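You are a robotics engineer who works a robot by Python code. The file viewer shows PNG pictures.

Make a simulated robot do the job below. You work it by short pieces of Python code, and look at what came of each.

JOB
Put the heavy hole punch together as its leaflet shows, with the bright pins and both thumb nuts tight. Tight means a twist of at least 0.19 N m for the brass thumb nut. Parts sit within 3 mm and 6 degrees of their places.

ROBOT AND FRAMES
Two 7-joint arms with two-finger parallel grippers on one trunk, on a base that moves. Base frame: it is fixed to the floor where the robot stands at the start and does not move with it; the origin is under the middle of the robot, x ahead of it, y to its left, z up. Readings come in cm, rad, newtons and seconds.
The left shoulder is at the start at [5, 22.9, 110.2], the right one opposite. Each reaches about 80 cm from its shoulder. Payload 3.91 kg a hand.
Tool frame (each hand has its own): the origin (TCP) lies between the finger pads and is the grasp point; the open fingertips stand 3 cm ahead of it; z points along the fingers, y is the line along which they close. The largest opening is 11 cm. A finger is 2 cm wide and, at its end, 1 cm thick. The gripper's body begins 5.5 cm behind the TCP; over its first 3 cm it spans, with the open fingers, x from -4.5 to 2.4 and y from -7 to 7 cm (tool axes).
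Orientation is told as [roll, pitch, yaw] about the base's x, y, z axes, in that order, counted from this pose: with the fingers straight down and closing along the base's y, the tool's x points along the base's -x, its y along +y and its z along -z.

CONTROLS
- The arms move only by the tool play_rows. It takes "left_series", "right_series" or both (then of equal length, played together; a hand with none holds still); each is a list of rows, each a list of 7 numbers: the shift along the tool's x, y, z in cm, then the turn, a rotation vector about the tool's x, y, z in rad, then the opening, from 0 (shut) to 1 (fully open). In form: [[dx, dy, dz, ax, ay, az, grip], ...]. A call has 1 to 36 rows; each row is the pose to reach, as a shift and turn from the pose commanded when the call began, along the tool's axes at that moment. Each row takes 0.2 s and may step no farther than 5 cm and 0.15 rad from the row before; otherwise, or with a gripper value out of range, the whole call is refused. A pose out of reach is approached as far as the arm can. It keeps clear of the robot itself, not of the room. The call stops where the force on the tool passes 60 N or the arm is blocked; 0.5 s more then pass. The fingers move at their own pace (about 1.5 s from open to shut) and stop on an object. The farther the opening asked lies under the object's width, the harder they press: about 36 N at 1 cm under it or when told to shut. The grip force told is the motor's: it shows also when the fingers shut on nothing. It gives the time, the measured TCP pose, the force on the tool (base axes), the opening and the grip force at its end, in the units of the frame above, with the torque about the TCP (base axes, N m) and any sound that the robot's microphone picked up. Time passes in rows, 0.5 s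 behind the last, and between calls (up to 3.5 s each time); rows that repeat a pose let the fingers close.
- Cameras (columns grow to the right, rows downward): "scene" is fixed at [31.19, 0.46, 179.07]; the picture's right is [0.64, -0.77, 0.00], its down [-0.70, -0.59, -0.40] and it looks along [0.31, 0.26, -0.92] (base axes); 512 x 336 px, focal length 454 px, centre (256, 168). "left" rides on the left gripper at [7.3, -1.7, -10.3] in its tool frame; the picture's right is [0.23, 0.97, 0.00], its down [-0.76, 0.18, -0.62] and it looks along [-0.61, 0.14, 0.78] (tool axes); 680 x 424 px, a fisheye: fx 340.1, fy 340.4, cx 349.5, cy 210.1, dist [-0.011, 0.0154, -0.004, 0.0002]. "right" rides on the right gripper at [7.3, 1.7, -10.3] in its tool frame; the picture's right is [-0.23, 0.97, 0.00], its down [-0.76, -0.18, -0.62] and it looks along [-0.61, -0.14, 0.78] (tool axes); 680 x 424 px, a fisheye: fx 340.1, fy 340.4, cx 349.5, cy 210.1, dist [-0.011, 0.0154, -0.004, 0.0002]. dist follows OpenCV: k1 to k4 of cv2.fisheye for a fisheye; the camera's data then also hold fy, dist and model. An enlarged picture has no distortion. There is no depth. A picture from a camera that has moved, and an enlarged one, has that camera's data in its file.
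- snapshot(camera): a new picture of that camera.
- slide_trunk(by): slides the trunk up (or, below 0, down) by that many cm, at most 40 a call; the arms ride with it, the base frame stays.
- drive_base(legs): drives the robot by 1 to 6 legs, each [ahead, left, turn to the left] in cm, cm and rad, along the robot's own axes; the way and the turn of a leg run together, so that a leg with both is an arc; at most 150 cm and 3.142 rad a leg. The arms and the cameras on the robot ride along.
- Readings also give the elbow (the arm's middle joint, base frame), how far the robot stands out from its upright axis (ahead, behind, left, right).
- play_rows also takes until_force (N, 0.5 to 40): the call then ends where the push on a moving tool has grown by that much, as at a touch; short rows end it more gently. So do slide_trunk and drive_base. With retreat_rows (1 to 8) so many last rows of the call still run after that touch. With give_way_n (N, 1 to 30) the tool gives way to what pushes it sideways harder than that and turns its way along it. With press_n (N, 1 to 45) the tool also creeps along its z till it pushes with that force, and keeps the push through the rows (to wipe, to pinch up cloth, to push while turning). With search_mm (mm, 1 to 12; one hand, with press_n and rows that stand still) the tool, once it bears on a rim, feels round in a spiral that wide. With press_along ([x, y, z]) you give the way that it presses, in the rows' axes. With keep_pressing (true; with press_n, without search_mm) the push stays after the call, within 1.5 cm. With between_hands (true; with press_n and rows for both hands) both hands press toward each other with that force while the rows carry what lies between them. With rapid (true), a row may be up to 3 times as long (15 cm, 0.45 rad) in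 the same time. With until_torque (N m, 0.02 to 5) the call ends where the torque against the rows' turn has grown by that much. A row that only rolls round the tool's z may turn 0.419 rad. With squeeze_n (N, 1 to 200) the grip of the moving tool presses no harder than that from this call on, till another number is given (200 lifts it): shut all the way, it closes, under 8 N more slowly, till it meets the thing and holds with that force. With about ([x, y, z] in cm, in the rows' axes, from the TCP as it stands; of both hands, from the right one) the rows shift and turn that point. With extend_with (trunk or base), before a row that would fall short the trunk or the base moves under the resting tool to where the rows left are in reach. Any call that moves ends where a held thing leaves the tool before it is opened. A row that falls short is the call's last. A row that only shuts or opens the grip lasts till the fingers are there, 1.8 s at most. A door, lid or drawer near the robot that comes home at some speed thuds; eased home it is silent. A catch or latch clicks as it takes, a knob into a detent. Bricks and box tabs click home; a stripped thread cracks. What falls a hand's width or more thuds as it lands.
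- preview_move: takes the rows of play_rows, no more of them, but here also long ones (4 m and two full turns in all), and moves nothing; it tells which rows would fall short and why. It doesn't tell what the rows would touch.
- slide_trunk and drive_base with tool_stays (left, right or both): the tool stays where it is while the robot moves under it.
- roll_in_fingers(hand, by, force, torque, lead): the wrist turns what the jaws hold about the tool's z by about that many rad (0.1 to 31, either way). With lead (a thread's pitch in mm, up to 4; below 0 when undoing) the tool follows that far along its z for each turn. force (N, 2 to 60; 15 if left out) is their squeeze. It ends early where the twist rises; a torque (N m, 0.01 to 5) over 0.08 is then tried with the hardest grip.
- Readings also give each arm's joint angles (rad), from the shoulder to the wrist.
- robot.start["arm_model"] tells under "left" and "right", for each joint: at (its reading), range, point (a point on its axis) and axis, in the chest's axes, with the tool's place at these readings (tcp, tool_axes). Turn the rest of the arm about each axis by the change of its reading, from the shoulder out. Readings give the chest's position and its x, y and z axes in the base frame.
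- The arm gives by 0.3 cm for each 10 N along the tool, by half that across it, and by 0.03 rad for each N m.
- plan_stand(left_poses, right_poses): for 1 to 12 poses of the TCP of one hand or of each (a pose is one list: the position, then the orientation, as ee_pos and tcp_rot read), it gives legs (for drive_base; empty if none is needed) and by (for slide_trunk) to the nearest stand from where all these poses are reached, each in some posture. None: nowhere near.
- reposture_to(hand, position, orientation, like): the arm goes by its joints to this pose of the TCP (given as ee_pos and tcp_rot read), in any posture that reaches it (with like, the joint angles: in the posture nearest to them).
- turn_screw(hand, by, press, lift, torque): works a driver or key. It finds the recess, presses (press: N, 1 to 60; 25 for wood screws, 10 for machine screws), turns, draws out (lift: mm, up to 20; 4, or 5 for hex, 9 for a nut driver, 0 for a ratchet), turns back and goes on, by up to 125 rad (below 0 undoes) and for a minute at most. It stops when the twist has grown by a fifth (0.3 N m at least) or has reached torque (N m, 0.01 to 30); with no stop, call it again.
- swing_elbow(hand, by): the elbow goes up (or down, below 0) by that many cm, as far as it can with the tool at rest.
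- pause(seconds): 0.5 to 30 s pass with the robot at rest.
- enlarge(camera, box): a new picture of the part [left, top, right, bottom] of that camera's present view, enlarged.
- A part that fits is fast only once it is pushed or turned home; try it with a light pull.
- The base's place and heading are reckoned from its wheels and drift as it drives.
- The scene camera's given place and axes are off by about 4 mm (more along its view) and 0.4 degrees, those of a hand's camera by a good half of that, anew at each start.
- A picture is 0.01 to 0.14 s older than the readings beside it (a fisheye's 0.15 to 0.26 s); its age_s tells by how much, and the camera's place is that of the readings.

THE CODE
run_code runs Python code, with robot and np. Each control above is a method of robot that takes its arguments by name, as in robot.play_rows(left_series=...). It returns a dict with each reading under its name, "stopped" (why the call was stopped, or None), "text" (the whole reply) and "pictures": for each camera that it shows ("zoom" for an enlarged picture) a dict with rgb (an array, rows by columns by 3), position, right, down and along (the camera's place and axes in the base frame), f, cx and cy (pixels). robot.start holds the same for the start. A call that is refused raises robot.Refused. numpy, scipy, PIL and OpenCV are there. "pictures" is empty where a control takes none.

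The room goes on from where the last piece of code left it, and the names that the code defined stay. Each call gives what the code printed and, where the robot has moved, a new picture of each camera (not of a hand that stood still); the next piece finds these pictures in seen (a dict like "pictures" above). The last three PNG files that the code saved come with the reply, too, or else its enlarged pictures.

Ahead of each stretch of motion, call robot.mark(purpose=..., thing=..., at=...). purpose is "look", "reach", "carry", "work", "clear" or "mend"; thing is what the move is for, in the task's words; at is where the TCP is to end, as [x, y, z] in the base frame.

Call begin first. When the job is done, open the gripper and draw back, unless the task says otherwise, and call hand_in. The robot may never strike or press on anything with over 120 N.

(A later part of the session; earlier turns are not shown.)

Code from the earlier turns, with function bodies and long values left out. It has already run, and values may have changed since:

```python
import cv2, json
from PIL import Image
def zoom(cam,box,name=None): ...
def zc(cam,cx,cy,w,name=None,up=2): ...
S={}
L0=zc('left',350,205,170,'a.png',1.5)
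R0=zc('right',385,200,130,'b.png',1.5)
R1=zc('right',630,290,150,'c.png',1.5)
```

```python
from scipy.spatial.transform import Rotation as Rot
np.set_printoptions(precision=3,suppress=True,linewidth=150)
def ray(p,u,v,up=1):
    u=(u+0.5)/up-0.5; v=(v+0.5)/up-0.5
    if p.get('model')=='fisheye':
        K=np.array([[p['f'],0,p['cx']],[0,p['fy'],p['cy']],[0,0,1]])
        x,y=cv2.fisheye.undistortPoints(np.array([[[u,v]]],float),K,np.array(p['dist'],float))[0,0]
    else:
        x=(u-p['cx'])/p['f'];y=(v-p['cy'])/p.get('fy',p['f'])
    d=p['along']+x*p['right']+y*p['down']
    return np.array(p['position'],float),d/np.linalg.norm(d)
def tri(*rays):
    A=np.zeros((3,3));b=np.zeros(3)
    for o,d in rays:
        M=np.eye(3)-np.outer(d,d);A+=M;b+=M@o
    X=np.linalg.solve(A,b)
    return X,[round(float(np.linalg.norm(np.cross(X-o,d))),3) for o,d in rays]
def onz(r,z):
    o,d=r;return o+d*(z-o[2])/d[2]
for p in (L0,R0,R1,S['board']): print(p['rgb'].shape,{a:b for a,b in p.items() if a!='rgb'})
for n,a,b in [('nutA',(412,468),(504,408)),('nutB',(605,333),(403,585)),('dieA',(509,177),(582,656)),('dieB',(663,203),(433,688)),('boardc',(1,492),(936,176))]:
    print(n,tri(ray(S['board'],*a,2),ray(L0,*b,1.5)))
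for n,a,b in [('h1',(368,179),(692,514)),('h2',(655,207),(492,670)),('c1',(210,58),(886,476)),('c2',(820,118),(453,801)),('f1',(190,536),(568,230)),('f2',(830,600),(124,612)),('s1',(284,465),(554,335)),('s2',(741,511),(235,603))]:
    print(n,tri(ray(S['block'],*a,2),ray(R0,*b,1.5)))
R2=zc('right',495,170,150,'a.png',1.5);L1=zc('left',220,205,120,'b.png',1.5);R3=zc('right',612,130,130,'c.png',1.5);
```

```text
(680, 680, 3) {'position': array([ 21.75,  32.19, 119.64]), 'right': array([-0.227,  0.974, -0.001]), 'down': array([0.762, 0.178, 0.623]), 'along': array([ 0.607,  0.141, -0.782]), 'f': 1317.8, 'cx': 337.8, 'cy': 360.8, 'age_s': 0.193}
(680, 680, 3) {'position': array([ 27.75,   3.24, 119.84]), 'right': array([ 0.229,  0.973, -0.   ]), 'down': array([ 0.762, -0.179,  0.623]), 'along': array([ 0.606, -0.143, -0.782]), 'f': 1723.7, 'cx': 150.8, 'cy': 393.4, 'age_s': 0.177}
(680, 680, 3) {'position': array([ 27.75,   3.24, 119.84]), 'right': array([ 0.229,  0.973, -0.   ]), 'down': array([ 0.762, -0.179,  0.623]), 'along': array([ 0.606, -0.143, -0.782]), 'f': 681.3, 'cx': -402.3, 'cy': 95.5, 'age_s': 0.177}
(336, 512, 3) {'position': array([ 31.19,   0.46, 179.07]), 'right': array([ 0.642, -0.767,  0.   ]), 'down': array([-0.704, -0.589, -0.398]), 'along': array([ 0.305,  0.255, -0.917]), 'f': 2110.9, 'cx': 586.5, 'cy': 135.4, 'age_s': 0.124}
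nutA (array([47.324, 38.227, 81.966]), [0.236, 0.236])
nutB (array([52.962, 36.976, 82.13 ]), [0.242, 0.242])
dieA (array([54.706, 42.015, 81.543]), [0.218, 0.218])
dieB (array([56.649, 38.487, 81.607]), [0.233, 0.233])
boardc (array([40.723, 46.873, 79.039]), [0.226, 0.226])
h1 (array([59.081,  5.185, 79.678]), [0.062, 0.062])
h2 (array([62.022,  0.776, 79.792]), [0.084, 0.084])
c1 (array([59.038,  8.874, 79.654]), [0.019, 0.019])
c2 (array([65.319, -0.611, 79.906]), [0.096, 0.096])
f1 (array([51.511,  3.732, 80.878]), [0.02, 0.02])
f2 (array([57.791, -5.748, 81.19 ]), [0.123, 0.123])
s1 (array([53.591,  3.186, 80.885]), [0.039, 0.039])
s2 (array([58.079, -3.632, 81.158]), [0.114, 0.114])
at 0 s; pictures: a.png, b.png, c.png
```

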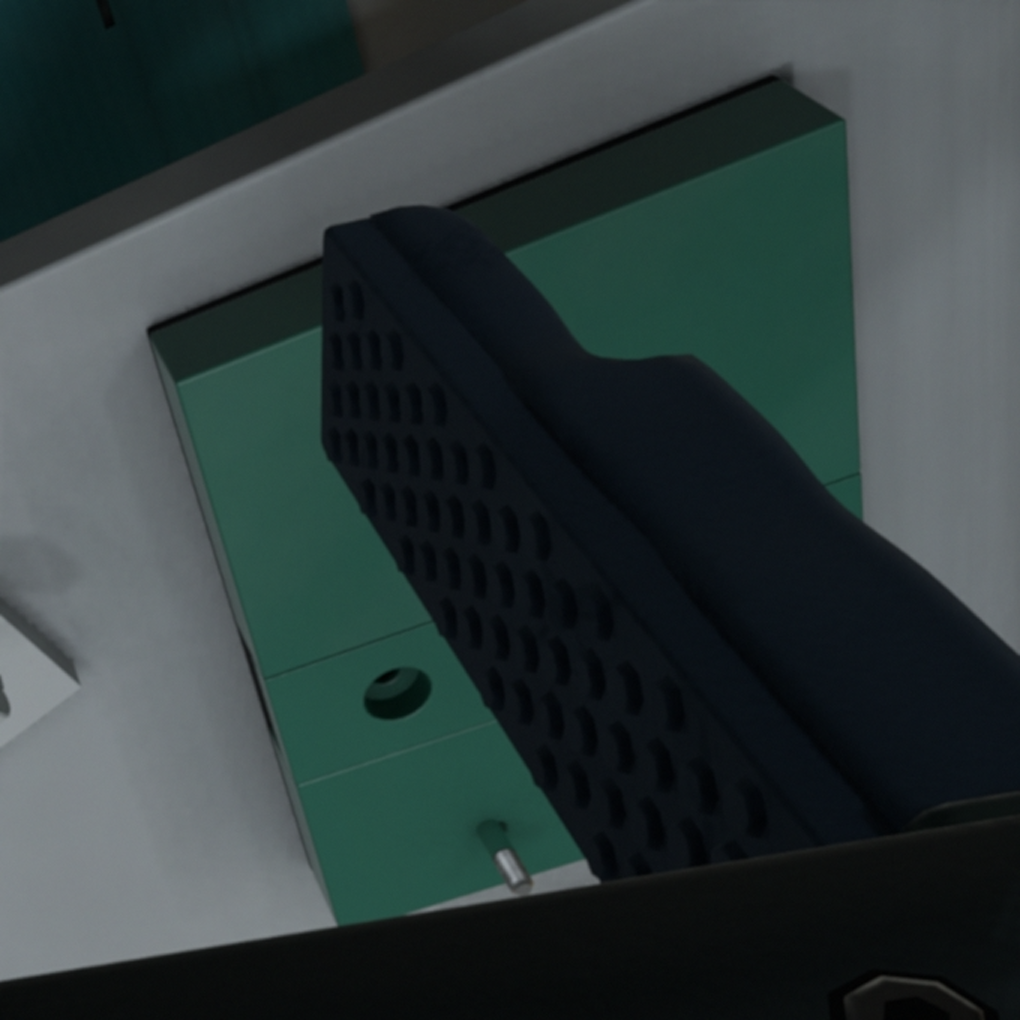

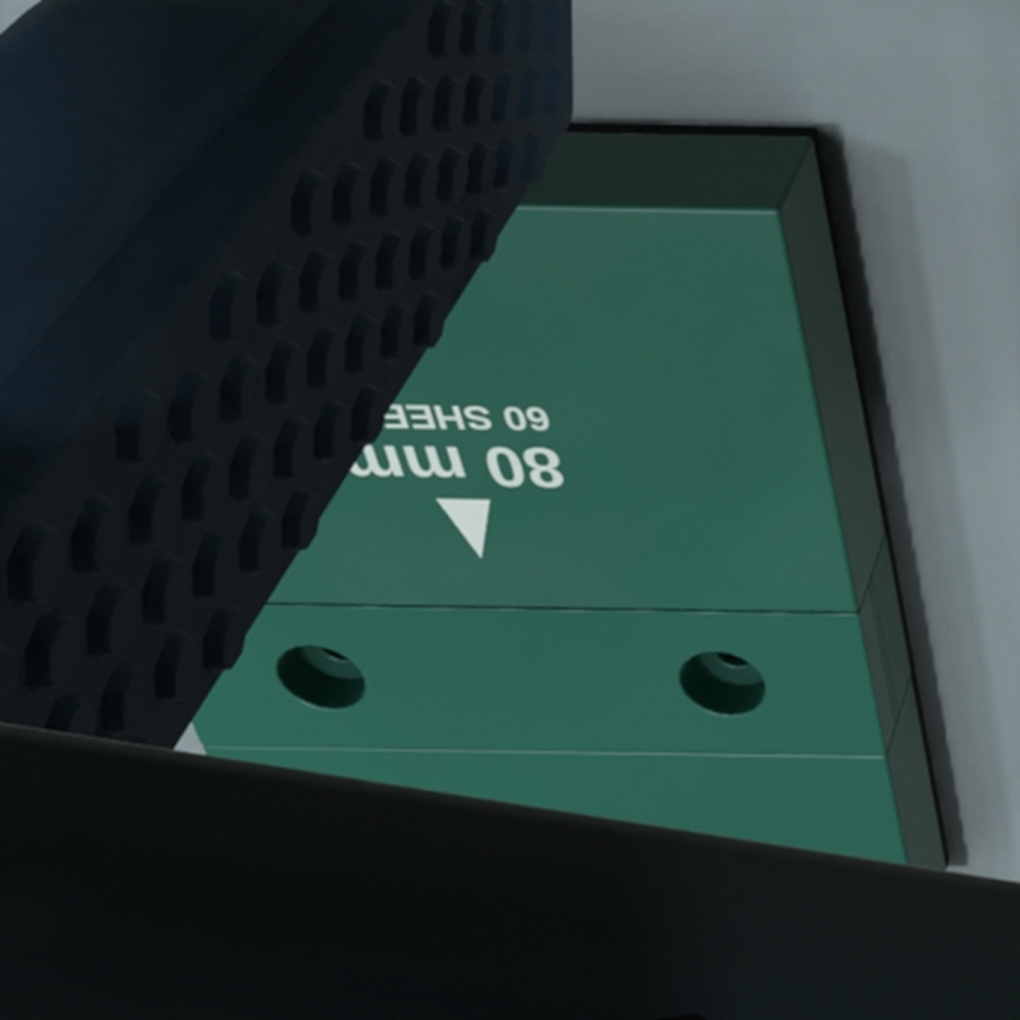

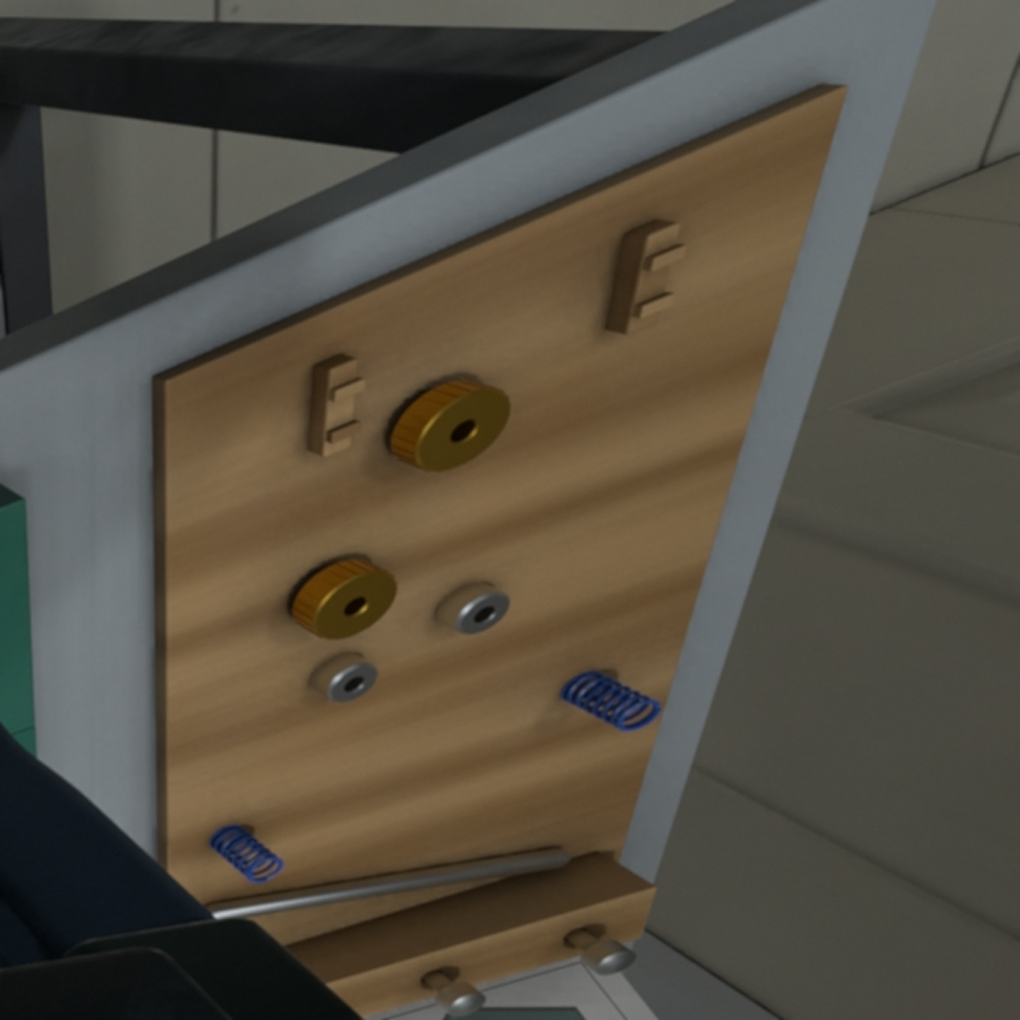

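```python
S['b1']=zc('scene',276,190,85,'a.png');S['b2']=zc('scene',250,235,85,'b.png');S['pins']=zc('scene',220,112,85,'c.png');
```

```text
at 0 s; pictures: a.png, b.png, c.png
```

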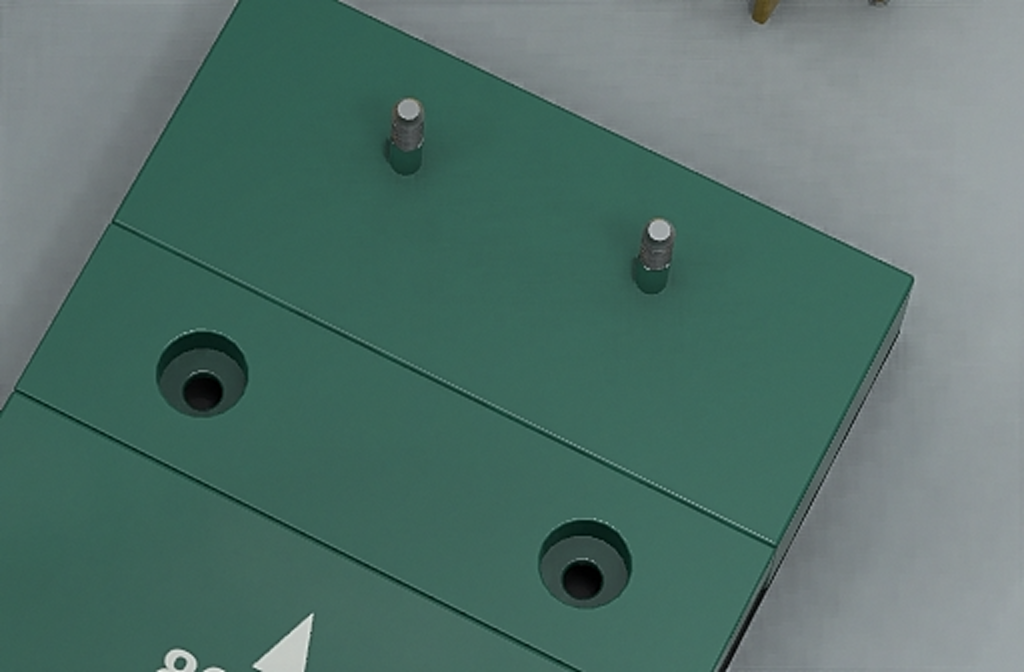

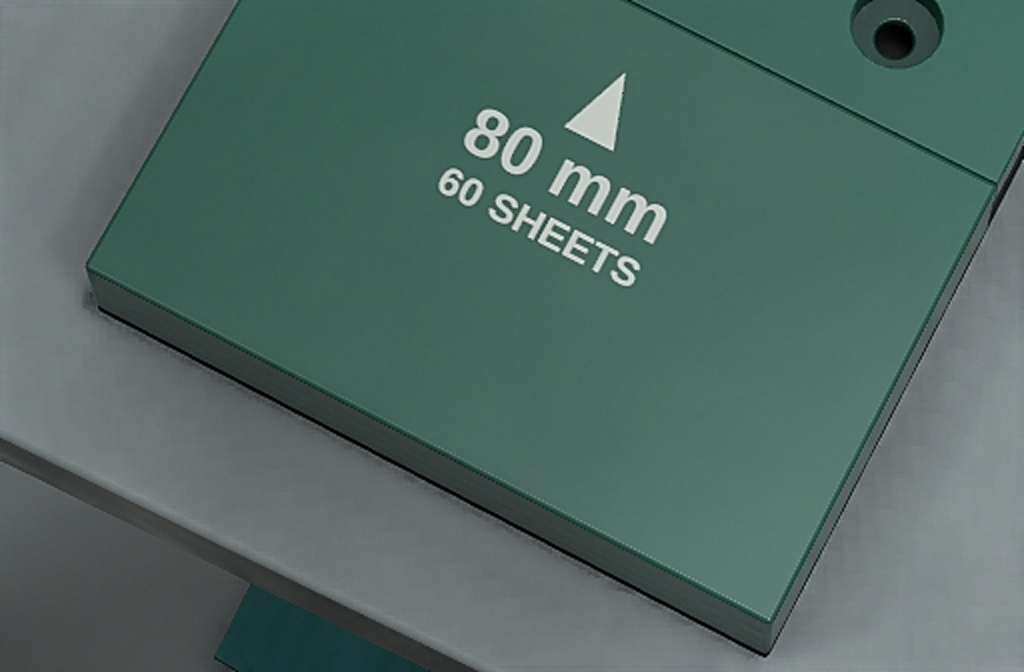

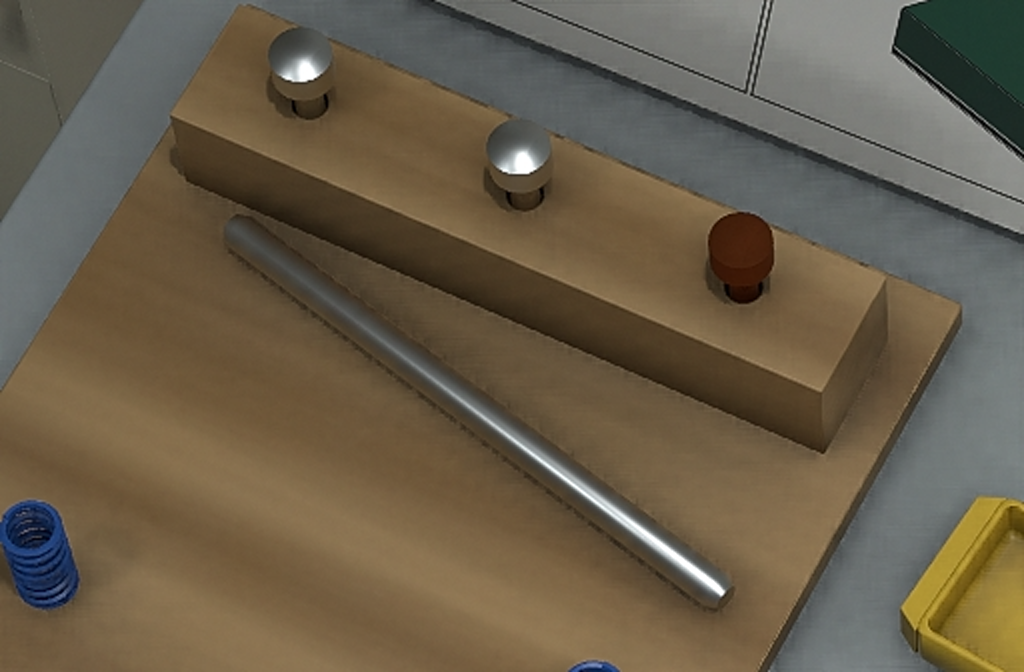

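```python
from scipy.optimize import least_squares
OBS=[]  # name, cam, view, o, d, Rcam, sigma(rad)
def Rc(p): return np.stack([p['right'],p['down'],p['along']],1)
def add(p,cam,view,up,pts,sig=1.0):
    for n,(u,v) in pts.items():
        o,d=ray(p,u,v,up)
        s=sig*(max(1.0/p['f'],0.0004) if cam=='scene' else max(0.8/p['f'],0.0008))
        OBS.append(dict(n=n,cam=cam,view=view,o=o,d=d,R=Rc(p),s=s))
add(S['board'],'scene','s',2,dict(nutA=(412,468),nutB=(605,333),dieA=(509,177),dieB=(663,203),sprB=(902,27)))
add(L0,'left','L0',1.5,dict(nutA=(504,408),nutB=(403,585),dieA=(582,656),dieB=(433,688),bdFL=(936,176),bdFR=(161,183),sprA=(747,852)))
add(R3,'right','R0',1.5,dict(nutA=(463,431),nutB=(356,606),dieA=(484,614),dieB=(354,684),bdFL=(846,88),bdFR=(165,379),sprA=(640,714),sprB=(266,869),pbFL=(656,887)))
add(S['block'],'scene','s',2,dict(h1=(368,179),h2=(655,207),c1=(210,58),c2=(820,118),f1=(190,536),f2=(830,600),s1=(284,465),s2=(741,511)))
add(R0,'right','R0',1.5,dict(h1=(692,514),h2=(492,670),c1=(886,476),c2=(453,801),f1=(568,230),f2=(124,612),s1=(554,335),s2=(235,603)))
add(S['b1'],'scene','s',2,dict(pkL=(202.5,372.5),pkR=(585,562.5),stL=(409,109),stR=(659,229.5),BR=(913,277),lnRL=(114,221),lnFL=(16,390),lnRR=(776,545),tri=(313,613)))
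add(S['b2'],'scene','s',2,dict(FL=(87,265),FR=(771,621),lnFR=(996,184),triL=(564,126),triR=(613,151),FRb=(766,655),FLb=(99,308)))
add(S['base'],'scene','s',2,dict(BL=(465,23),bdFR=(44,468)))
add(R2,'right','R0',1.5,dict(FR=(179,383),FL=(845,121),lnFR=(266,679),lnRR=(300,786),lnFL=(860,474),pkR=(397.5,693),stR=(522,886),FRb=(149,330),FLb=(778,78)))
add(L1,'left','L0',1.5,dict(FL=(778,210),FLb=(813,136),lnFL=(858,612),lnRL=(886,757),pkL=(722,683),pkR=(321,677),tri=(482,559),triL=(490,500),triR=(435,498)))
add(S['pins'],'scene','s',2,dict(sprA=(32,529),pbFL=(171,115),pinA=(300,56),pinB=(519,148)))
add(R3,'right','R0',1.5,dict(pinA=(614,961),pinB=(466,1004)),2)
LEVEL=[['pkL','pkR','BR','BL','FL','FR','lnRL','lnFL','lnRR','lnFR','tri','triL','triR'],['h1','h2','c1','c2'],['f1','f2','s1','s2'],['nutA','nutB'],['dieA','dieB'],['sprA','sprB'],['stL','stR'],['pinA','pinB'],['bdFL','bdFR'],['FRb','FLb']]
DIST=[('pkL','pkR',8.0,0.02),('s1','s2',8.0,0.02)]
PRIOR=[] # name, axis vector, value, sigma
PRE=set(); DRIVEN=False
def BA(verbose=True,vs=(0.04,0.0008)):
    names=sorted({o['n'] for o in OBS}); views=sorted({o['view'] for o in OBS if o['cam']!='scene'})
    ni={n:i for i,n in enumerate(names)}; vi={v:i for i,v in enumerate(views)}
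    X0=[]
    for n in names:
        ob=[o for o in OBS if o['n']==n]
        X0.append(tri(*[(o['o'],o['d']) for o in ob])[0] if len({o['view'] for o in ob})>1 else onz((ob[0]['o'],ob[0]['d']),81))
    ci={'scene':0,'left':1,'right':2}
    O=np.array([o['o'] for o in OBS]);D=np.array([o['d'] for o in OBS]);RR=np.array([o['R'] for o in OBS]);SG=np.array([o['s'] for o in OBS])
    C=np.array([ci[o['cam']] for o in OBS]);V=np.array([vi.get(o['view'],-1) for o in OBS]);N=np.array([ni[o['n']] for o in OBS])
    PR=np.array([(o['view'] in PRE or o['cam']=='scene') for o in OBS])*1.0
    nv=len(views)
    def unpack(x): return x[:18].reshape(3,6),x[18:21],x[21:21+6*nv].reshape(nv,6),x[21+6*nv:].reshape(-1,3)
    def obsres(x):
        cam,od,vw,X=unpack(x); vw=np.vstack([vw,np.zeros(6)])
        t=np.einsum('nij,nj->ni',RR,cam[C,:3])+vw[V,:3]; w=np.einsum('nij,nj->ni',RR,cam[C,3:])+vw[V,3:]
        o=O+t; d=D+np.cross(w,D)
        wz=np.array([0,0,od[2]])
        o=o+PR[:,None]*(np.array([od[0],od[1],0])+np.cross(wz,o)); d=d+PR[:,None]*np.cross(wz,d)
        d/=np.linalg.norm(d,axis=1)[:,None]
        e=X[N]-o; e/=np.linalg.norm(e,axis=1)[:,None]
        return (e-d)/SG[:,None]
    def res(x):
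        cam,od,vw,X=unpack(x)
        r=[obsres(x).ravel(),cam[0]/np.array([.3,.3,.6,.005,.005,.005]),(cam[1:]/np.array([.17,.17,.25,.003,.003,.003])).ravel(),od/(np.array([.5,.5,.01]) if DRIVEN else 1e-5),(vw/np.array([vs[0]]*3+[vs[1]]*3)).ravel()]
        for g in LEVEL:
            z=np.array([X[ni[n],2] for n in g if n in ni]); r.append((z-z.mean())/0.01)
        r.append(np.array([(np.linalg.norm(X[ni[a]]-X[ni[b]])-d)/s for a,b,d,s in DIST]))
        r.append(np.array([(X[ni[n]]@np.array(a)-v)/s for n,a,v,s in PRIOR]))
        for f in EXTRA: r.append(np.atleast_1d(f(cam,lambda n:X[ni[n]])))
        return np.concatenate(r)
    x0=np.concatenate([np.zeros(21+6*nv),np.ravel(X0)])
    sol=least_squares(res,x0,x_scale='jac')
    sol=least_squares(res,sol.x,x_scale='jac',loss='soft_l1',f_scale=2.0,max_nfev=30)
    cam,od,vw,X=unpack(sol.x)
    cov=np.linalg.pinv(sol.jac.T@sol.jac); sd=np.sqrt(np.diag(cov))
    global CAM,OD,VW,P,PSD
    CAM=dict(zip(ci,cam));OD=od;VW=dict(zip(views,vw));P=dict(zip(names,X));PSD=dict(zip(names,unpack(sd)[3]))
    r=np.linalg.norm(obsres(sol.x),axis=1)
    print('rms',np.sqrt((r**2).mean()).round(2),'worst',[(OBS[i]['n'],OBS[i]['view'],round(r[i],1)) for i in np.argsort(-r)[:5]])
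    for k in CAM: print(k,CAM[k][:3],CAM[k][3:]*1000,'sd',unpack(sd)[0][ci[k]][:3])
    if verbose:
        print('od',OD)
        for n in (names if verbose is True else verbose): print(n,P[n],PSD[n])
EXTRA=[]
def cray(p,cam,u,v,up=1,view=None):
    o,d=ray(p,u,v,up);R=Rc(p);c=CAM[cam];vw=VW.get(view,np.zeros(6))
    o=o+R@c[:3]+vw[:3];d=d+np.cross(R@c[3:]+vw[3:],d)
    if cam=='scene' or view in PRE:
        wz=np.array([0,0,OD[2]]);o=o+np.array([OD[0],OD[1],0])+np.cross(wz,o);d=d+np.cross(wz,d)
    return o,d/np.linalg.norm(d)
BA()
```

```text
rms 0.5 worst [('bdFR', 'R0', np.float64(1.1)), ('lnFL', 'L0', np.float64(1.0)), ('FLb', 's', np.float64(1.0)), ('lnRR', 'R0', np.float64(0.9)), ('FL', 'L0', np.float64(0.9))]
scene [-0.202  0.122  0.164] [-3.804 -0.525  4.387] sd [0.26  0.26  0.257]
left [ 0.094 -0.009  0.189] [0.554 2.073 1.458] sd [0.151 0.142 0.19 ]
right [-0.12   0.121 -0.073] [ 0.497  2.511 -0.144] sd [0.145 0.146 0.187]
od [-0.  0. -0.]
BL [64.104 28.624 83.086] [0.237 0.193 0.232]
BR [66.991 15.044 83.086] [0.234 0.177 0.232]
FL [45.641 24.73  83.084] [0.183 0.161 0.232]
FLb [45.635 24.718 80.376] [0.189 0.164 0.243]
FR [48.524 11.16  83.085] [0.187 0.158 0.232]
FRb [48.485 11.125 80.376] [0.193 0.161 0.244]
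bdFL [39.827 46.22  80.702] [0.191 0.207 0.252]
bdFR [43.796 29.735 80.702] [0.19  0.167 0.252]
c1 [57.933  8.665 81.253] [0.212 0.169 0.249]
c2 [64.168 -0.574 81.253] [0.232 0.183 0.249]
dieA [54.21  41.915 81.831] [0.217 0.198 0.255]
dieB [56.16  38.435 81.831] [0.22  0.191 0.255]
f1 [50.529  3.669 82.637] [0.193 0.165 0.238]
f2 [56.751 -5.562 82.637] [0.211 0.181 0.238]
h1 [57.978  5.079 81.253] [0.213 0.172 0.249]
h2 [60.892  0.786 81.253] [0.222 0.178 0.249]
lnFL [54.488 26.603 83.084] [0.202 0.17  0.232]
lnFR [57.368 13.003 83.086] [0.207 0.165 0.232]
lnRL [58.252 27.404 83.085] [0.213 0.174 0.232]
lnRR [61.155 13.825 83.086] [0.217 0.169 0.232]
nutA [46.862 38.161 82.332] [0.196 0.183 0.248]
nutB [52.512 36.951 82.333] [0.209 0.184 0.248]
pbFL [67.637 51.918 83.41 ] [0.275 0.261 0.316]
pinA [69.662 49.929 85.143] [0.28  0.259 0.33 ]
pinB [70.865 45.068 85.144] [0.28  0.242 0.33 ]
pkL [56.963 24.111 83.085] [0.211 0.166 0.232]
pkR [58.609 16.284 83.085] [0.209 0.166 0.232]
s1 [52.547  3.137 82.636] [0.202 0.169 0.238]
s2 [57.018 -3.498 82.637] [0.205 0.174 0.237]
sprA [58.863 47.612 83.198] [0.235 0.217 0.262]
sprB [63.274 36.59  83.2  ] [0.238 0.196 0.262]
stL [62.811 23.949 85.388] [0.223 0.177 0.254]
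stR [63.888 18.862 85.388] [0.228 0.173 0.254]
tri [54.695 19.532 83.086] [0.202 0.165 0.232]
triL [53.196 19.736 83.087] [0.198 0.164 0.232]
triR [53.393 18.735 83.086] [0.198 0.164 0.232]
at 0 s; pictures: none, as the robot has not moved
```

```python
def frame():
    global O0,U,Vv,YAW
    O0=(P['pkL']+P['pkR'])/2; d=(P['BL']-P['FL'])+(P['BR']-P['FR']); d[2]=0;U=d/np.linalg.norm(d);Vv=np.array([-U[1],U[0],0]);YAW=np.arctan2(U[1],U[0])
frame();print(O0,YAW)
def pf(X): X=np.array(X);return np.array([(X-O0)@U,(X-O0)@Vv,X[2]])
def wf(u,v,z): X=O0+u*U+v*Vv;X[2]=z;return X
def sp(k,u,v,z,up=2): return onz(cray(S[k],'scene',u,v,up),z)
for n in P: print(n,pf(P[n]),end='; ')
print()
S['full']=robot.start['pictures']['scene']
for n,k,u,v,z,up in [('edge1','b2',0,436,80.2,2),('edge2','b2',486,671,80.2,2),('corner','full',118,198,80.2,1),
 ('dr_tipA','drawer',233,101,81.5,2),('dr_tipB','drawer',157,212,81.5,2),('dr_sA','drawer',266,103,81.5,2),('dr_sB','drawer',174,236,81.5,2),('dr_eA','drawer',778,374,81.5,2),('dr_eB','drawer',688,514,81.5,2),
 ('plA','drawer',807,352,82.2,2),('plA2','drawer',797,347,82.2,2),('plB','drawer',698,523,82.2,2),('plBb','drawer',692,564,80.2,2),('knA','drawer',849,467,82,2),('knB','drawer',818,517,82,2),('knBb','drawer',812,546,80.4,2),('knC','drawer',742,474,82,2),('knD','drawer',775,427,82,2),
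 ('lvL','lever',452,60,81.8,2),('lvR','lever',698,138,81.8,2),('hL','lever',300,515,81.2,2),('hR','lever',606,614,81.2,2),('cb1','lever',428,236,81.8,2),('cb2','lever',417,277,81.8,2),('cb3','lever',636,302,81.8,2),('cb4','lever',626,344,81.8,2),
 ('rodL','pins',230,225,81.1,2),('rodR','pins',724,598,81.1,2),('pbFR','pins',823,392,83.41,2),('pbFRb','pins',823,453,80.7,2),('pbFLb','pins',187,180,80.7,2),('pbBR','pins',886,277,83.41,2),
 ('leafBL','full',201,80,80.3,1),('leafBR','full',355,140,80.3,1),('scrap','full',396,127,82,1),('typeboard','full',433,185,81,1),('typeboard2','full',414,243,81,1),('stamp','full',430,279,81,1),('stamp2','full',417,314,81,1)]:
    X=sp(k,u,v,z,up);print(n,X,pf(X))
```

```text
[57.786 20.198 83.085] 0.20754969011097882
BL [ 7.919  6.943 83.086]; BR [ 7.946 -6.94  83.086]; FL [-10.95    6.938  83.084]; FLb [-10.959   6.927  80.376]; FR [-10.926  -6.935  83.085]; FRb [-10.971  -6.961  80.376]; bdFL [-12.211  29.164  80.702]; bdFR [-11.725  12.215  80.702]; c1 [ -2.233 -11.315  81.253]; c2 [  1.964 -21.641  81.253]; dieA [ 0.976 21.988 81.831]; dieB [ 2.167 18.181 81.831]; f1 [-10.507 -14.679  82.637]; f2 [ -6.321 -24.994  82.637]; h1 [ -2.928 -14.834  81.253]; h2 [ -0.961 -19.636  81.253]; lnFL [-1.908  6.947 83.084]; lnFR [-1.891 -6.955 83.086]; lnRL [ 1.941  6.955 83.085]; lnRR [ 1.983 -6.93  83.086]; nutA [-6.988 19.828 82.332]; nutB [-1.708 17.481 82.333]; pbFL [16.176 29.009 83.41 ]; pinA [17.748 26.646 85.143]; pinB [17.923 21.642 85.144]; pkL [ 0.001  3.999 83.085]; pkR [-0.001 -3.999 83.085]; s1 [ -8.643 -15.615  82.636]; s2 [ -5.635 -23.029  82.637]; sprA [ 6.703 26.604 83.198]; sprB [ 8.748 14.91  83.2  ]; stL [ 5.69   2.635 85.388]; stR [ 5.696 -2.564 85.388]; tri [-3.162 -0.014 83.086]; triL [-4.587  0.494 83.087]; triR [-4.6   -0.526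 83.086]; 
edge1 [42.656 24.528 80.2  ] [-13.913   7.355  80.2  ]
edge2 [45.068 14.852 80.2  ] [-13.547  -2.611  80.2  ]
corner [37.383 47.484 80.2  ] [-14.343  30.905  80.2  ]
dr_tipA [72.144 34.162 81.5  ] [16.927 10.706 81.5  ]
dr_tipB [69.218 33.726 81.5  ] [13.974 10.882 81.5  ]
dr_sA [72.535 33.617 81.5  ] [17.198 10.092 81.5  ]
dr_sB [69.02  33.116 81.5  ] [13.655 10.326 81.5  ]
dr_eA [74.308 21.923 81.5  ] [16.523 -1.716 81.5  ]
dr_eB [70.757 21.434 81.5  ] [12.947 -1.463 81.5  ]
plA [74.745 21.621 82.2  ] [16.889 -2.102 82.2  ]
plA2 [74.707 21.84  82.2  ] [16.896 -1.88  82.2  ]
plB [70.444 21.017 82.2  ] [12.555 -1.807 82.2  ]
plBb [70.478 20.987 80.2  ] [12.583 -1.843 80.2  ]
knA [73.365 19.517 82.   ] [15.104 -3.877 82.   ]
knB [72.121 19.335 82.   ] [13.849 -3.798 82.   ]
knBb [72.222 19.356 80.4  ] [13.952 -3.799 80.4  ]
knC [71.908 21.038 82.   ] [13.992 -2.087 82.   ]
knD [73.129 21.158 82.   ] [15.212 -2.222 82.   ]
lvL [83.841  7.721 81.8  ] [ 22.925 -17.578  81.8  ]
lvR [86.557  0.138 81.8  ] [ 24.02  -25.558  81.8  ]
hL [68.33   2.764 81.2  ] [  6.725 -19.232  81.2  ]
hR [71.671 -6.151 81.2  ] [  8.158 -28.644  81.2  ]
cb1 [78.236  4.885 81.8  ] [ 16.856 -19.198  81.8  ]
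cb2 [76.858  4.373 81.8  ] [ 15.402 -19.415  81.8  ]
cb3 [80.53 -1.37 81.8 ] [ 17.812 -25.792  81.8  ]
cb4 [79.144 -1.887 81.8  ] [ 16.349 -26.012  81.8  ]
rodL [67.333 50.387 81.1  ] [15.563 27.574 81.1  ]
rodR [67.267 36.762 81.1  ] [12.691 14.255 81.1  ]
pbFR [71.207 37.405 83.41 ] [16.679 14.072 83.41 ]
pbFRb [71.254 37.525 80.7  ] [16.749 14.18  80.7  ]
pbFLb [67.712 52.031 80.7  ] [16.273 29.104 80.7  ]
pbBR [74.056 38.143 83.41 ] [19.619 14.207 83.41 ]
leafBL [73.384 54.507 80.3  ] [22.333 30.359 80.3  ]
leafBR [84.466 14.004 80.3  ] [ 24.831 -11.559  80.3  ]
scrap [92.758  8.159 82.   ] [ 31.74  -18.987  82.   ]
typeboard [86.    -6.605 81.   ] [ 22.086 -32.042  81.   ]
typeboard2 [ 71.538 -10.489  81.   ] [  7.134 -32.862  81.   ]
stamp [ 67.05  -17.244  81.   ] [  1.35  -38.547  81.   ]
stamp2 [ 59.186 -18.898  81.   ] [ -6.686 -38.545  81.   ]
at 0 s; pictures: none, as the robot has not moved
```

```python
S['lh']=zc('scene',75,225,150,'a.png');S['shelf']=zc('scene',210,280,150,'b.png');L2=zc('left',300,90,220,'c.png',1.5)
```

```text
at 0 s; pictures: a.png, b.png, c.png
```

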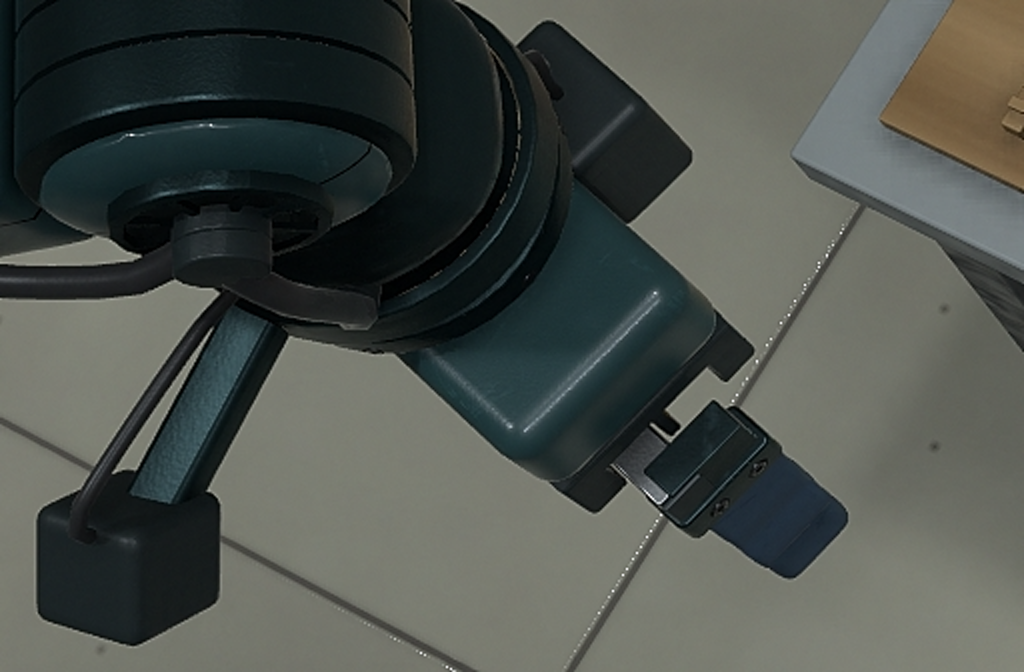

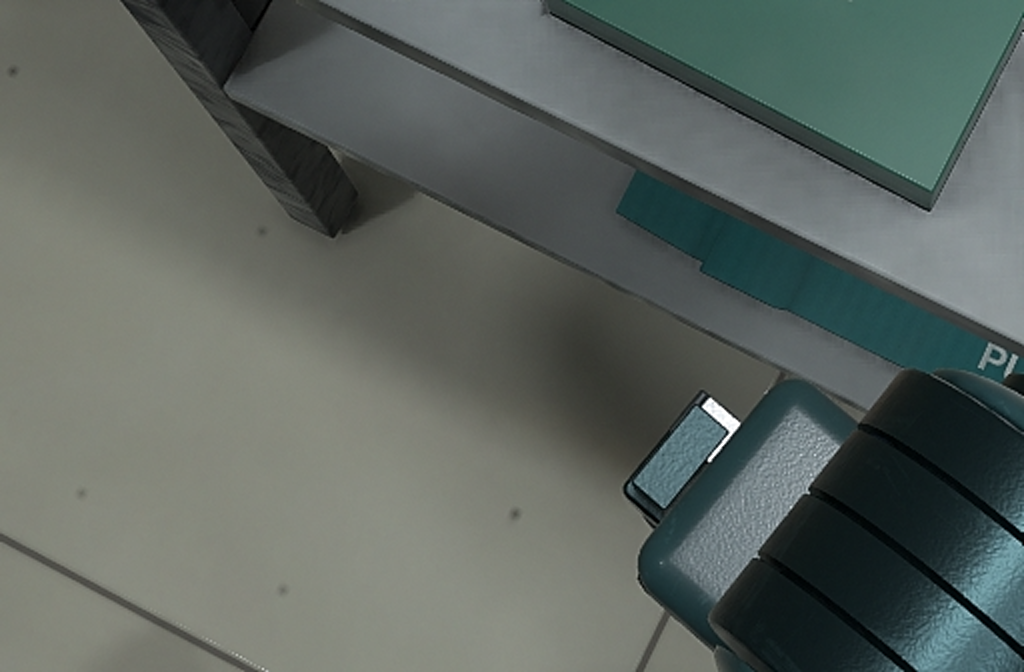

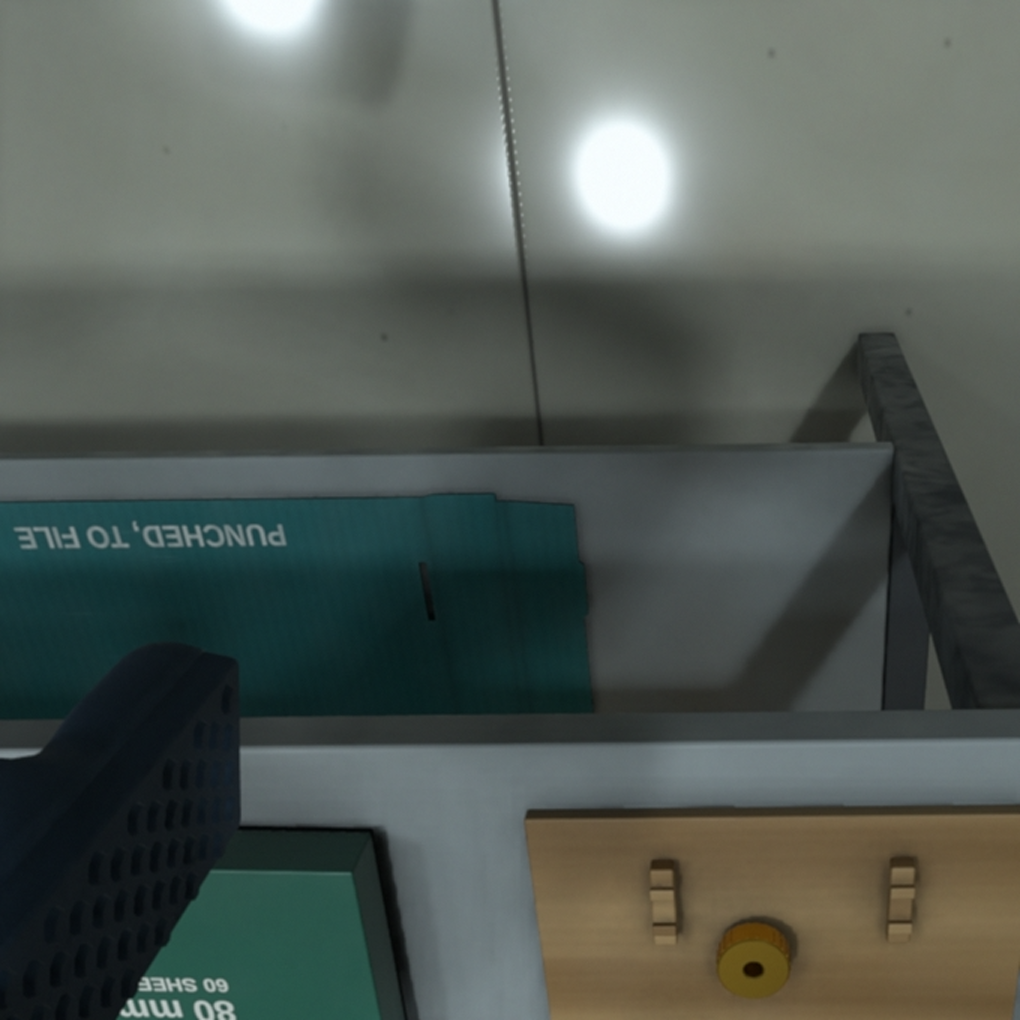

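```python
X,e=tri(cray(S['shelf'],'scene',226,92,2),cray(L2,'left',892,444,1.5));print('shelf',pf(X),e)
X,e=tri(cray(S['shelf'],'scene',334,237,2),cray(L2,'left',860,334,1.5));print('leg',pf(X),e)
# leaflet lean: frame corner between panels 1 and 5, and 5 and 9
pa=zc('scene',240,10,70);pb=zc('scene',232,38,64)
for a,b in [(cray(pa,'scene',147,168,2),cray(R1,'right',875,552,1.5)),(cray(pb,'scene',152,470,2),cray(R1,'right',720,353,1.5))]:
    X,e=tri(a,b);print('leaf',pf(X),e)
RB=np.diag([-1.,1,-1])
def R_of(rpy): return Rot.from_euler('xyz',rpy).as_matrix()@RB
def rpy_of(R): return Rot.from_matrix(R@RB).as_euler('xyz')
def Rv(deg): return R_of([0,0,YAW+np.radians(deg)])
LAST=dict(robot.start)
def upd(r):
    LAST.update({k:v for k,v in r.items() if k!='pictures'});return r
def pose(h): return np.array(LAST[h+'_ee_pos'],float),R_of(LAST[h+'_tcp_rot'])
AM=robot.start['arm_model']
def fk(h,q,full=False):
    m=AM[h];R=np.eye(3);t=np.zeros(3);pts=[]
    for a,p,q0,qi in zip(m['axis'],m['point'],m['at'],q):
        a=np.array(a)/np.linalg.norm(a);p=np.array(p);pts.append(R@p+t)
        Ri=Rot.from_rotvec(a*(qi-q0)).as_matrix(); t=t+R@(p-Ri@p); R=R@Ri
    T=R@np.array(m['tcp'])+t;RT=R@np.array(m['tool_axes']).T
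    return (T,RT,pts) if full else (T,RT)
for h in ('left','right'):
    p,R=pose(h);c=robot.start['pictures'][h];print(h,R.T@(c['position']-p),(R.T@Rc(c)).T.round(4).tolist())
r=robot.snapshot(camera='left');print(r['text'])
def pl(u,v,z,deg): return list(wf(u,v,z))+list(rpy_of(Rv(deg)))
print(robot.plan_stand(left_poses=[pl(17.75,26.6,87.5,90),pl(17.75,26.6,95,90),pl(0,-21.5,84,90),pl(14.5,-3,84,90)],right_poses=[pl(-6,-18,84,-70),pl(2,0,90,-90),pl(16.6,-22.6,84,-82)]))
```

```text
shelf [-12.571  28.088  34.8  ] [0.006, 0.006]
leg [-12.401  28.468  -1.235] [0.076, 0.076]
leaf [31.472 29.833 96.523] [0.016, 0.016]
leaf [27.203 29.719 88.759] [0.002, 0.002]
left [  7.158  -1.878 -10.485] [[0.2279, 0.9738, -0.0006], [-0.762, 0.178, -0.6226], [-0.6062, 0.1423, 0.7825]]
right [  7.343   1.706 -10.327] [[-0.2273, 0.9738, 0.0022], [-0.7621, -0.1763, -0.623], [-0.6063, -0.1434, 0.7822]]
taken
{'stopped': None, 'text': 'legs: None\nby: None', 'legs': None, 'by': None, 'pictures': {}}
at 0 s; pictures: scene, 033_zoom.png, 034_zoom.png
```

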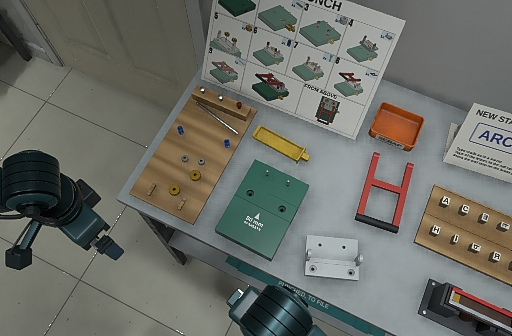

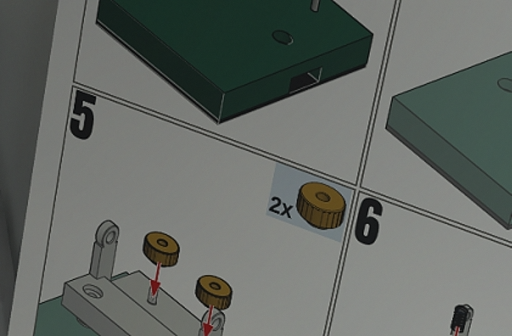

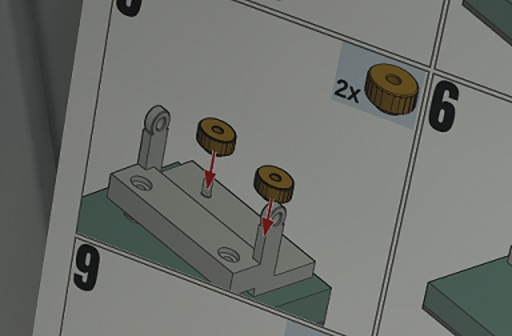

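```python
def ps(**k):
    r=robot.plan_stand(**k);return r['legs'],r['by']
print(ps(left_poses=[pl(17.75,26.6,87.5,90),pl(17.75,26.6,95,90)]))
print(ps(left_poses=[pl(0,-21.5,84,90)]))
print(ps(left_poses=[pl(14.5,-3,84,90)]))
print(ps(left_poses=[pl(17.75,26.6,87.5,90),pl(17.75,26.6,95,90),pl(0,-21.5,84,90),pl(14.5,-3,84,90)]))
print(ps(right_poses=[pl(-6,-18,84,-70),pl(2,0,90,-90)]))
print(ps(right_poses=[pl(16.6,-22.6,84,-82)]))
print(ps(left_poses=[pl(17.75,26.6,87.5,90),pl(0,-21.5,84,90),pl(14.5,-3,84,90)],right_poses=[pl(-6,-18,84,-70),pl(2,0,90,-90)]))
def row(p0,R0_,p,R,g): return list(map(float,np.r_[R0_.T@(np.array(p)-p0),Rot.from_matrix(R0_.T@R).as_rotvec(),g]))
p0,Rr=pose('left')
for d in (56,58,59,60,61):
    r=robot.preview_move(left_series=[row(p0,Rr,[5+d,22.9,88],R_of([0,0,1.6]),1)]);print(d,r['text'])
print(r)
```

```text
([[15.0, 7.5, 0.0], [0.0, 0.0, -0.262]], 0.0)
([[15.0, 0.0, 0.0]], 0.0)
([[15.0, 0.0, 0.0], [0.0, 0.0, -0.262]], 0.0)
([[15.0, 7.5, 0.0], [0.0, 0.0, -0.262]], 0.0)
([[15.0, 7.5, 0.0], [0.0, 0.0, 0.262]], 0.0)
([[15.0, 7.5, 0.0], [0.0, 0.0, 0.524]], 0.0)
([[15.0, 7.5, 0.0]], 0.0)
56 left hand would fall short: row 1 (row 1: joint 1, 2 at its end (1 is at the shoulder); short by 7.2 cm and 0.279 rad; another posture of the arm reaches the last pose; with extend_with the robot looks for a place from which the rows are in reach)
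58 left hand would fall short: row 1 (row 1: joint 1, 2 at its end (1 is at the shoulder); short by 9.0 cm and 0.349 rad; another posture of the arm reaches the last pose; with extend_with the robot looks for a place from which the rows are in reach)
59 left hand would fall short: row 1 (row 1: joint 1, 2 at its end (1 is at the shoulder); short by 9.8 cm and 0.367 rad; another posture of the arm reaches the last pose; with extend_with the robot looks for a place from which the rows are in reach)
60 left hand would fall short: row 1 (row 1: joint 1, 2 at its end (1 is at the shoulder); short by 10.8 cm and 0.401 rad; another posture of the arm reaches the last pose; with extend_with the robot looks for a place from which the rows are in reach)
61 left hand would fall short: row 1 (row 1: joint 1, 2 at its end (1 is at the shoulder); short by 11.6 cm and 0.419 rad; another posture of the arm reaches the last pose; with extend_with the robot looks for a place from which the rows are in reach)
{'stopped': None, 'text': 'left hand would fall short: row 1 (row 1: joint 1, 2 at its end (1 is at the shoulder); short by 11.6 cm and 0.419 rad; another posture of the arm reaches the last pose; with extend_with the robot looks for a place from which the rows are in reach)', 'left hand would fall short': 'row 1 (row 1: joint 1, 2 at its end (1 is at the shoulder); short by 11.6 cm and 0.419 rad; another posture of the arm reaches the last pose; with extend_with the robot looks for a place from which the rows are in reach)', 'pictures': {}}
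at 0 s; pictures: scene
```

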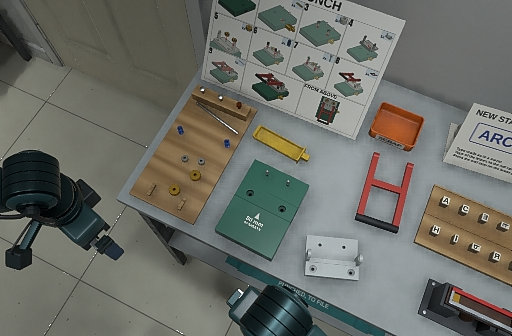

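```python
def save(p,name,up,gam=1.0):
    im=p['rgb'].astype(float)/255
    if gam!=1: im=np.clip(im/np.percentile(im,99.5),0,1)**gam
    im=cv2.resize((im*255).astype(np.uint8),None,fx=up,fy=up,interpolation=cv2.INTER_CUBIC);Image.fromarray(im).save(name)
L3=zoom('left',[235,195,295,255]);save(L3,'a.png',1.5,0.6)
R4=zoom('right',[445,178,505,238]);save(R4,'b.png',1.5,0.6)
def chest():
    return np.array(LAST['chest position'],float),np.array(LAST['chest axes'],float).T
def ik(h,p,R,q0,ch=None,elbow_z=None):
    c,A=ch or chest();pt=A.T@(np.array(p)-c);Rt=A.T@R;rg=np.array(AM[h]['range'])
    def f(q):
        T,RT,pts=fk(h,q,True)
        r=[T-pt,30*Rot.from_matrix(RT.T@Rt).as_rotvec(),0.02*(q-np.array(q0))]
        if elbow_z is not None: r.append([0.03*(pts[3][2]+c[2]-elbow_z)])
        return np.concatenate(r)
    s=least_squares(f,np.clip(q0,rg[:,0]+1e-3,rg[:,1]-1e-3),bounds=(rg[:,0],rg[:,1]))
    return s.x,np.linalg.norm(s.fun[:6]).round(3),A@fk(h,s.x,True)[2][3]+c
ch=(np.array([14.4,8.0,110.28]),Rot.from_euler('z',0.12).as_matrix())
for q0 in ([1.9,.3,-1.4,1.2,-1.2,1.7,-1],[1.9,.3,1.4,1.2,-1.2,1.7,-1]):
  for t in [(14.5,-3,95,86),(14.5,-3,84,86),(0,-21.5,84,90),(17.75,26.6,88,90),(1,22,84,90),(-7,20,84,90),(5.7,2.6,88,30)]:
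    print(t,*ik('left',wf(*t[:3]),Rv(t[3]),q0,ch,118))
for t in [(-7,-19.3,84.5,-68),(0.3,0,88,-90),(16.6,-22.6,84,-82)]:
    print(t,*ik('right',wf(*t[:3]),Rv(t[3]),LAST['right_joint angles'],ch,118))
```

```text
(14.5, -3, 95, 86) [ 1.852  0.049 -2.087  0.854 -1.024  1.404 -0.869] 0.0 [ 46.536  34.71  117.955]
(14.5, -3, 84, 86) [ 1.791 -0.103 -2.566  0.822 -0.616  1.092 -0.999] 0.004 [ 47.264  30.721 115.361]
(0, -21.5, 84, 90) [ 1.784 -0.401 -2.262  0.934 -0.892  1.12  -0.382] 0.006 [ 45.617  21.202 114.945]
(17.75, 26.6, 88, 90) [ 1.9    0.495 -2.566  0.932 -0.78   1.159 -1.372] 0.0 [ 41.623  48.222 117.688]
(1, 22, 84, 90) [ 2.027  0.891 -2.421  1.857 -1.409  1.037 -0.684] 0.0 [ 32.771  56.734 117.969]
(-7, 20, 84, 90) [ 2.092  0.985 -2.464  2.177 -1.584  1.049 -0.415] 0.0 [ 30.037  58.279 117.97 ]
(5.7, 2.6, 88, 30) [ 1.869  0.374 -2.11   1.523 -1.248  1.175 -1.522] 0.0 [ 43.741  44.391 117.972]
(14.5, -3, 95, 86) [ 1.79  -0.401  2.566  0.353  0.654  1.546 -1.358] 3.082 [ 46.381  23.734 114.944]
(14.5, -3, 84, 86) [ 1.593 -0.401  2.566  0.356  0.615  1.345 -1.354] 2.782 [ 46.738  23.777 109.251]
(0, -21.5, 84, 90) [ 1.409 -0.401  2.566  0.035  0.792  1.514 -1.127] 17.02 [ 46.067  23.696 103.971]
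(17.75, 26.6, 88, 90) [ 1.876 -0.064  2.477  0.932  0.725  1.143 -2.008] 0.0 [ 46.557  34.175 118.085]
(1, 22, 84, 90) [ 2.117 -0.401  2.566  1.855  1.144  0.775 -2.492] 0.11 [ 43.389  23.373 123.892]
(-7, 20, 84, 90) [ 2.176 -0.401  2.566  2.128  1.36   0.774 -2.825] 3.74 [ 42.549  23.272 125.377]
(5.7, 2.6, 88, 30) [ 1.867  0.375 -2.107  1.523 -1.252  1.178 -1.521] 0.0 [ 43.743  44.43  117.903]
(-7, -19.3, 84.5, -68) [ 1.901  0.559 -2.192  2.001 -1.48   1.061 -0.712] 0.0 [ 49.774 -25.976 117.98 ]
(0.3, 0, 88, -90) [ 1.853 -0.062 -2.049  1.364 -1.162  1.17  -0.386] 0.0 [ 51.317  -6.901 117.982]
(16.6, -22.6, 84, -82) [ 1.713  0.022 -2.566  0.642 -0.627  1.177 -1.458] 0.009 [ 52.778 -10.041 113.001]
at 0 s; pictures: a.png, b.png
```

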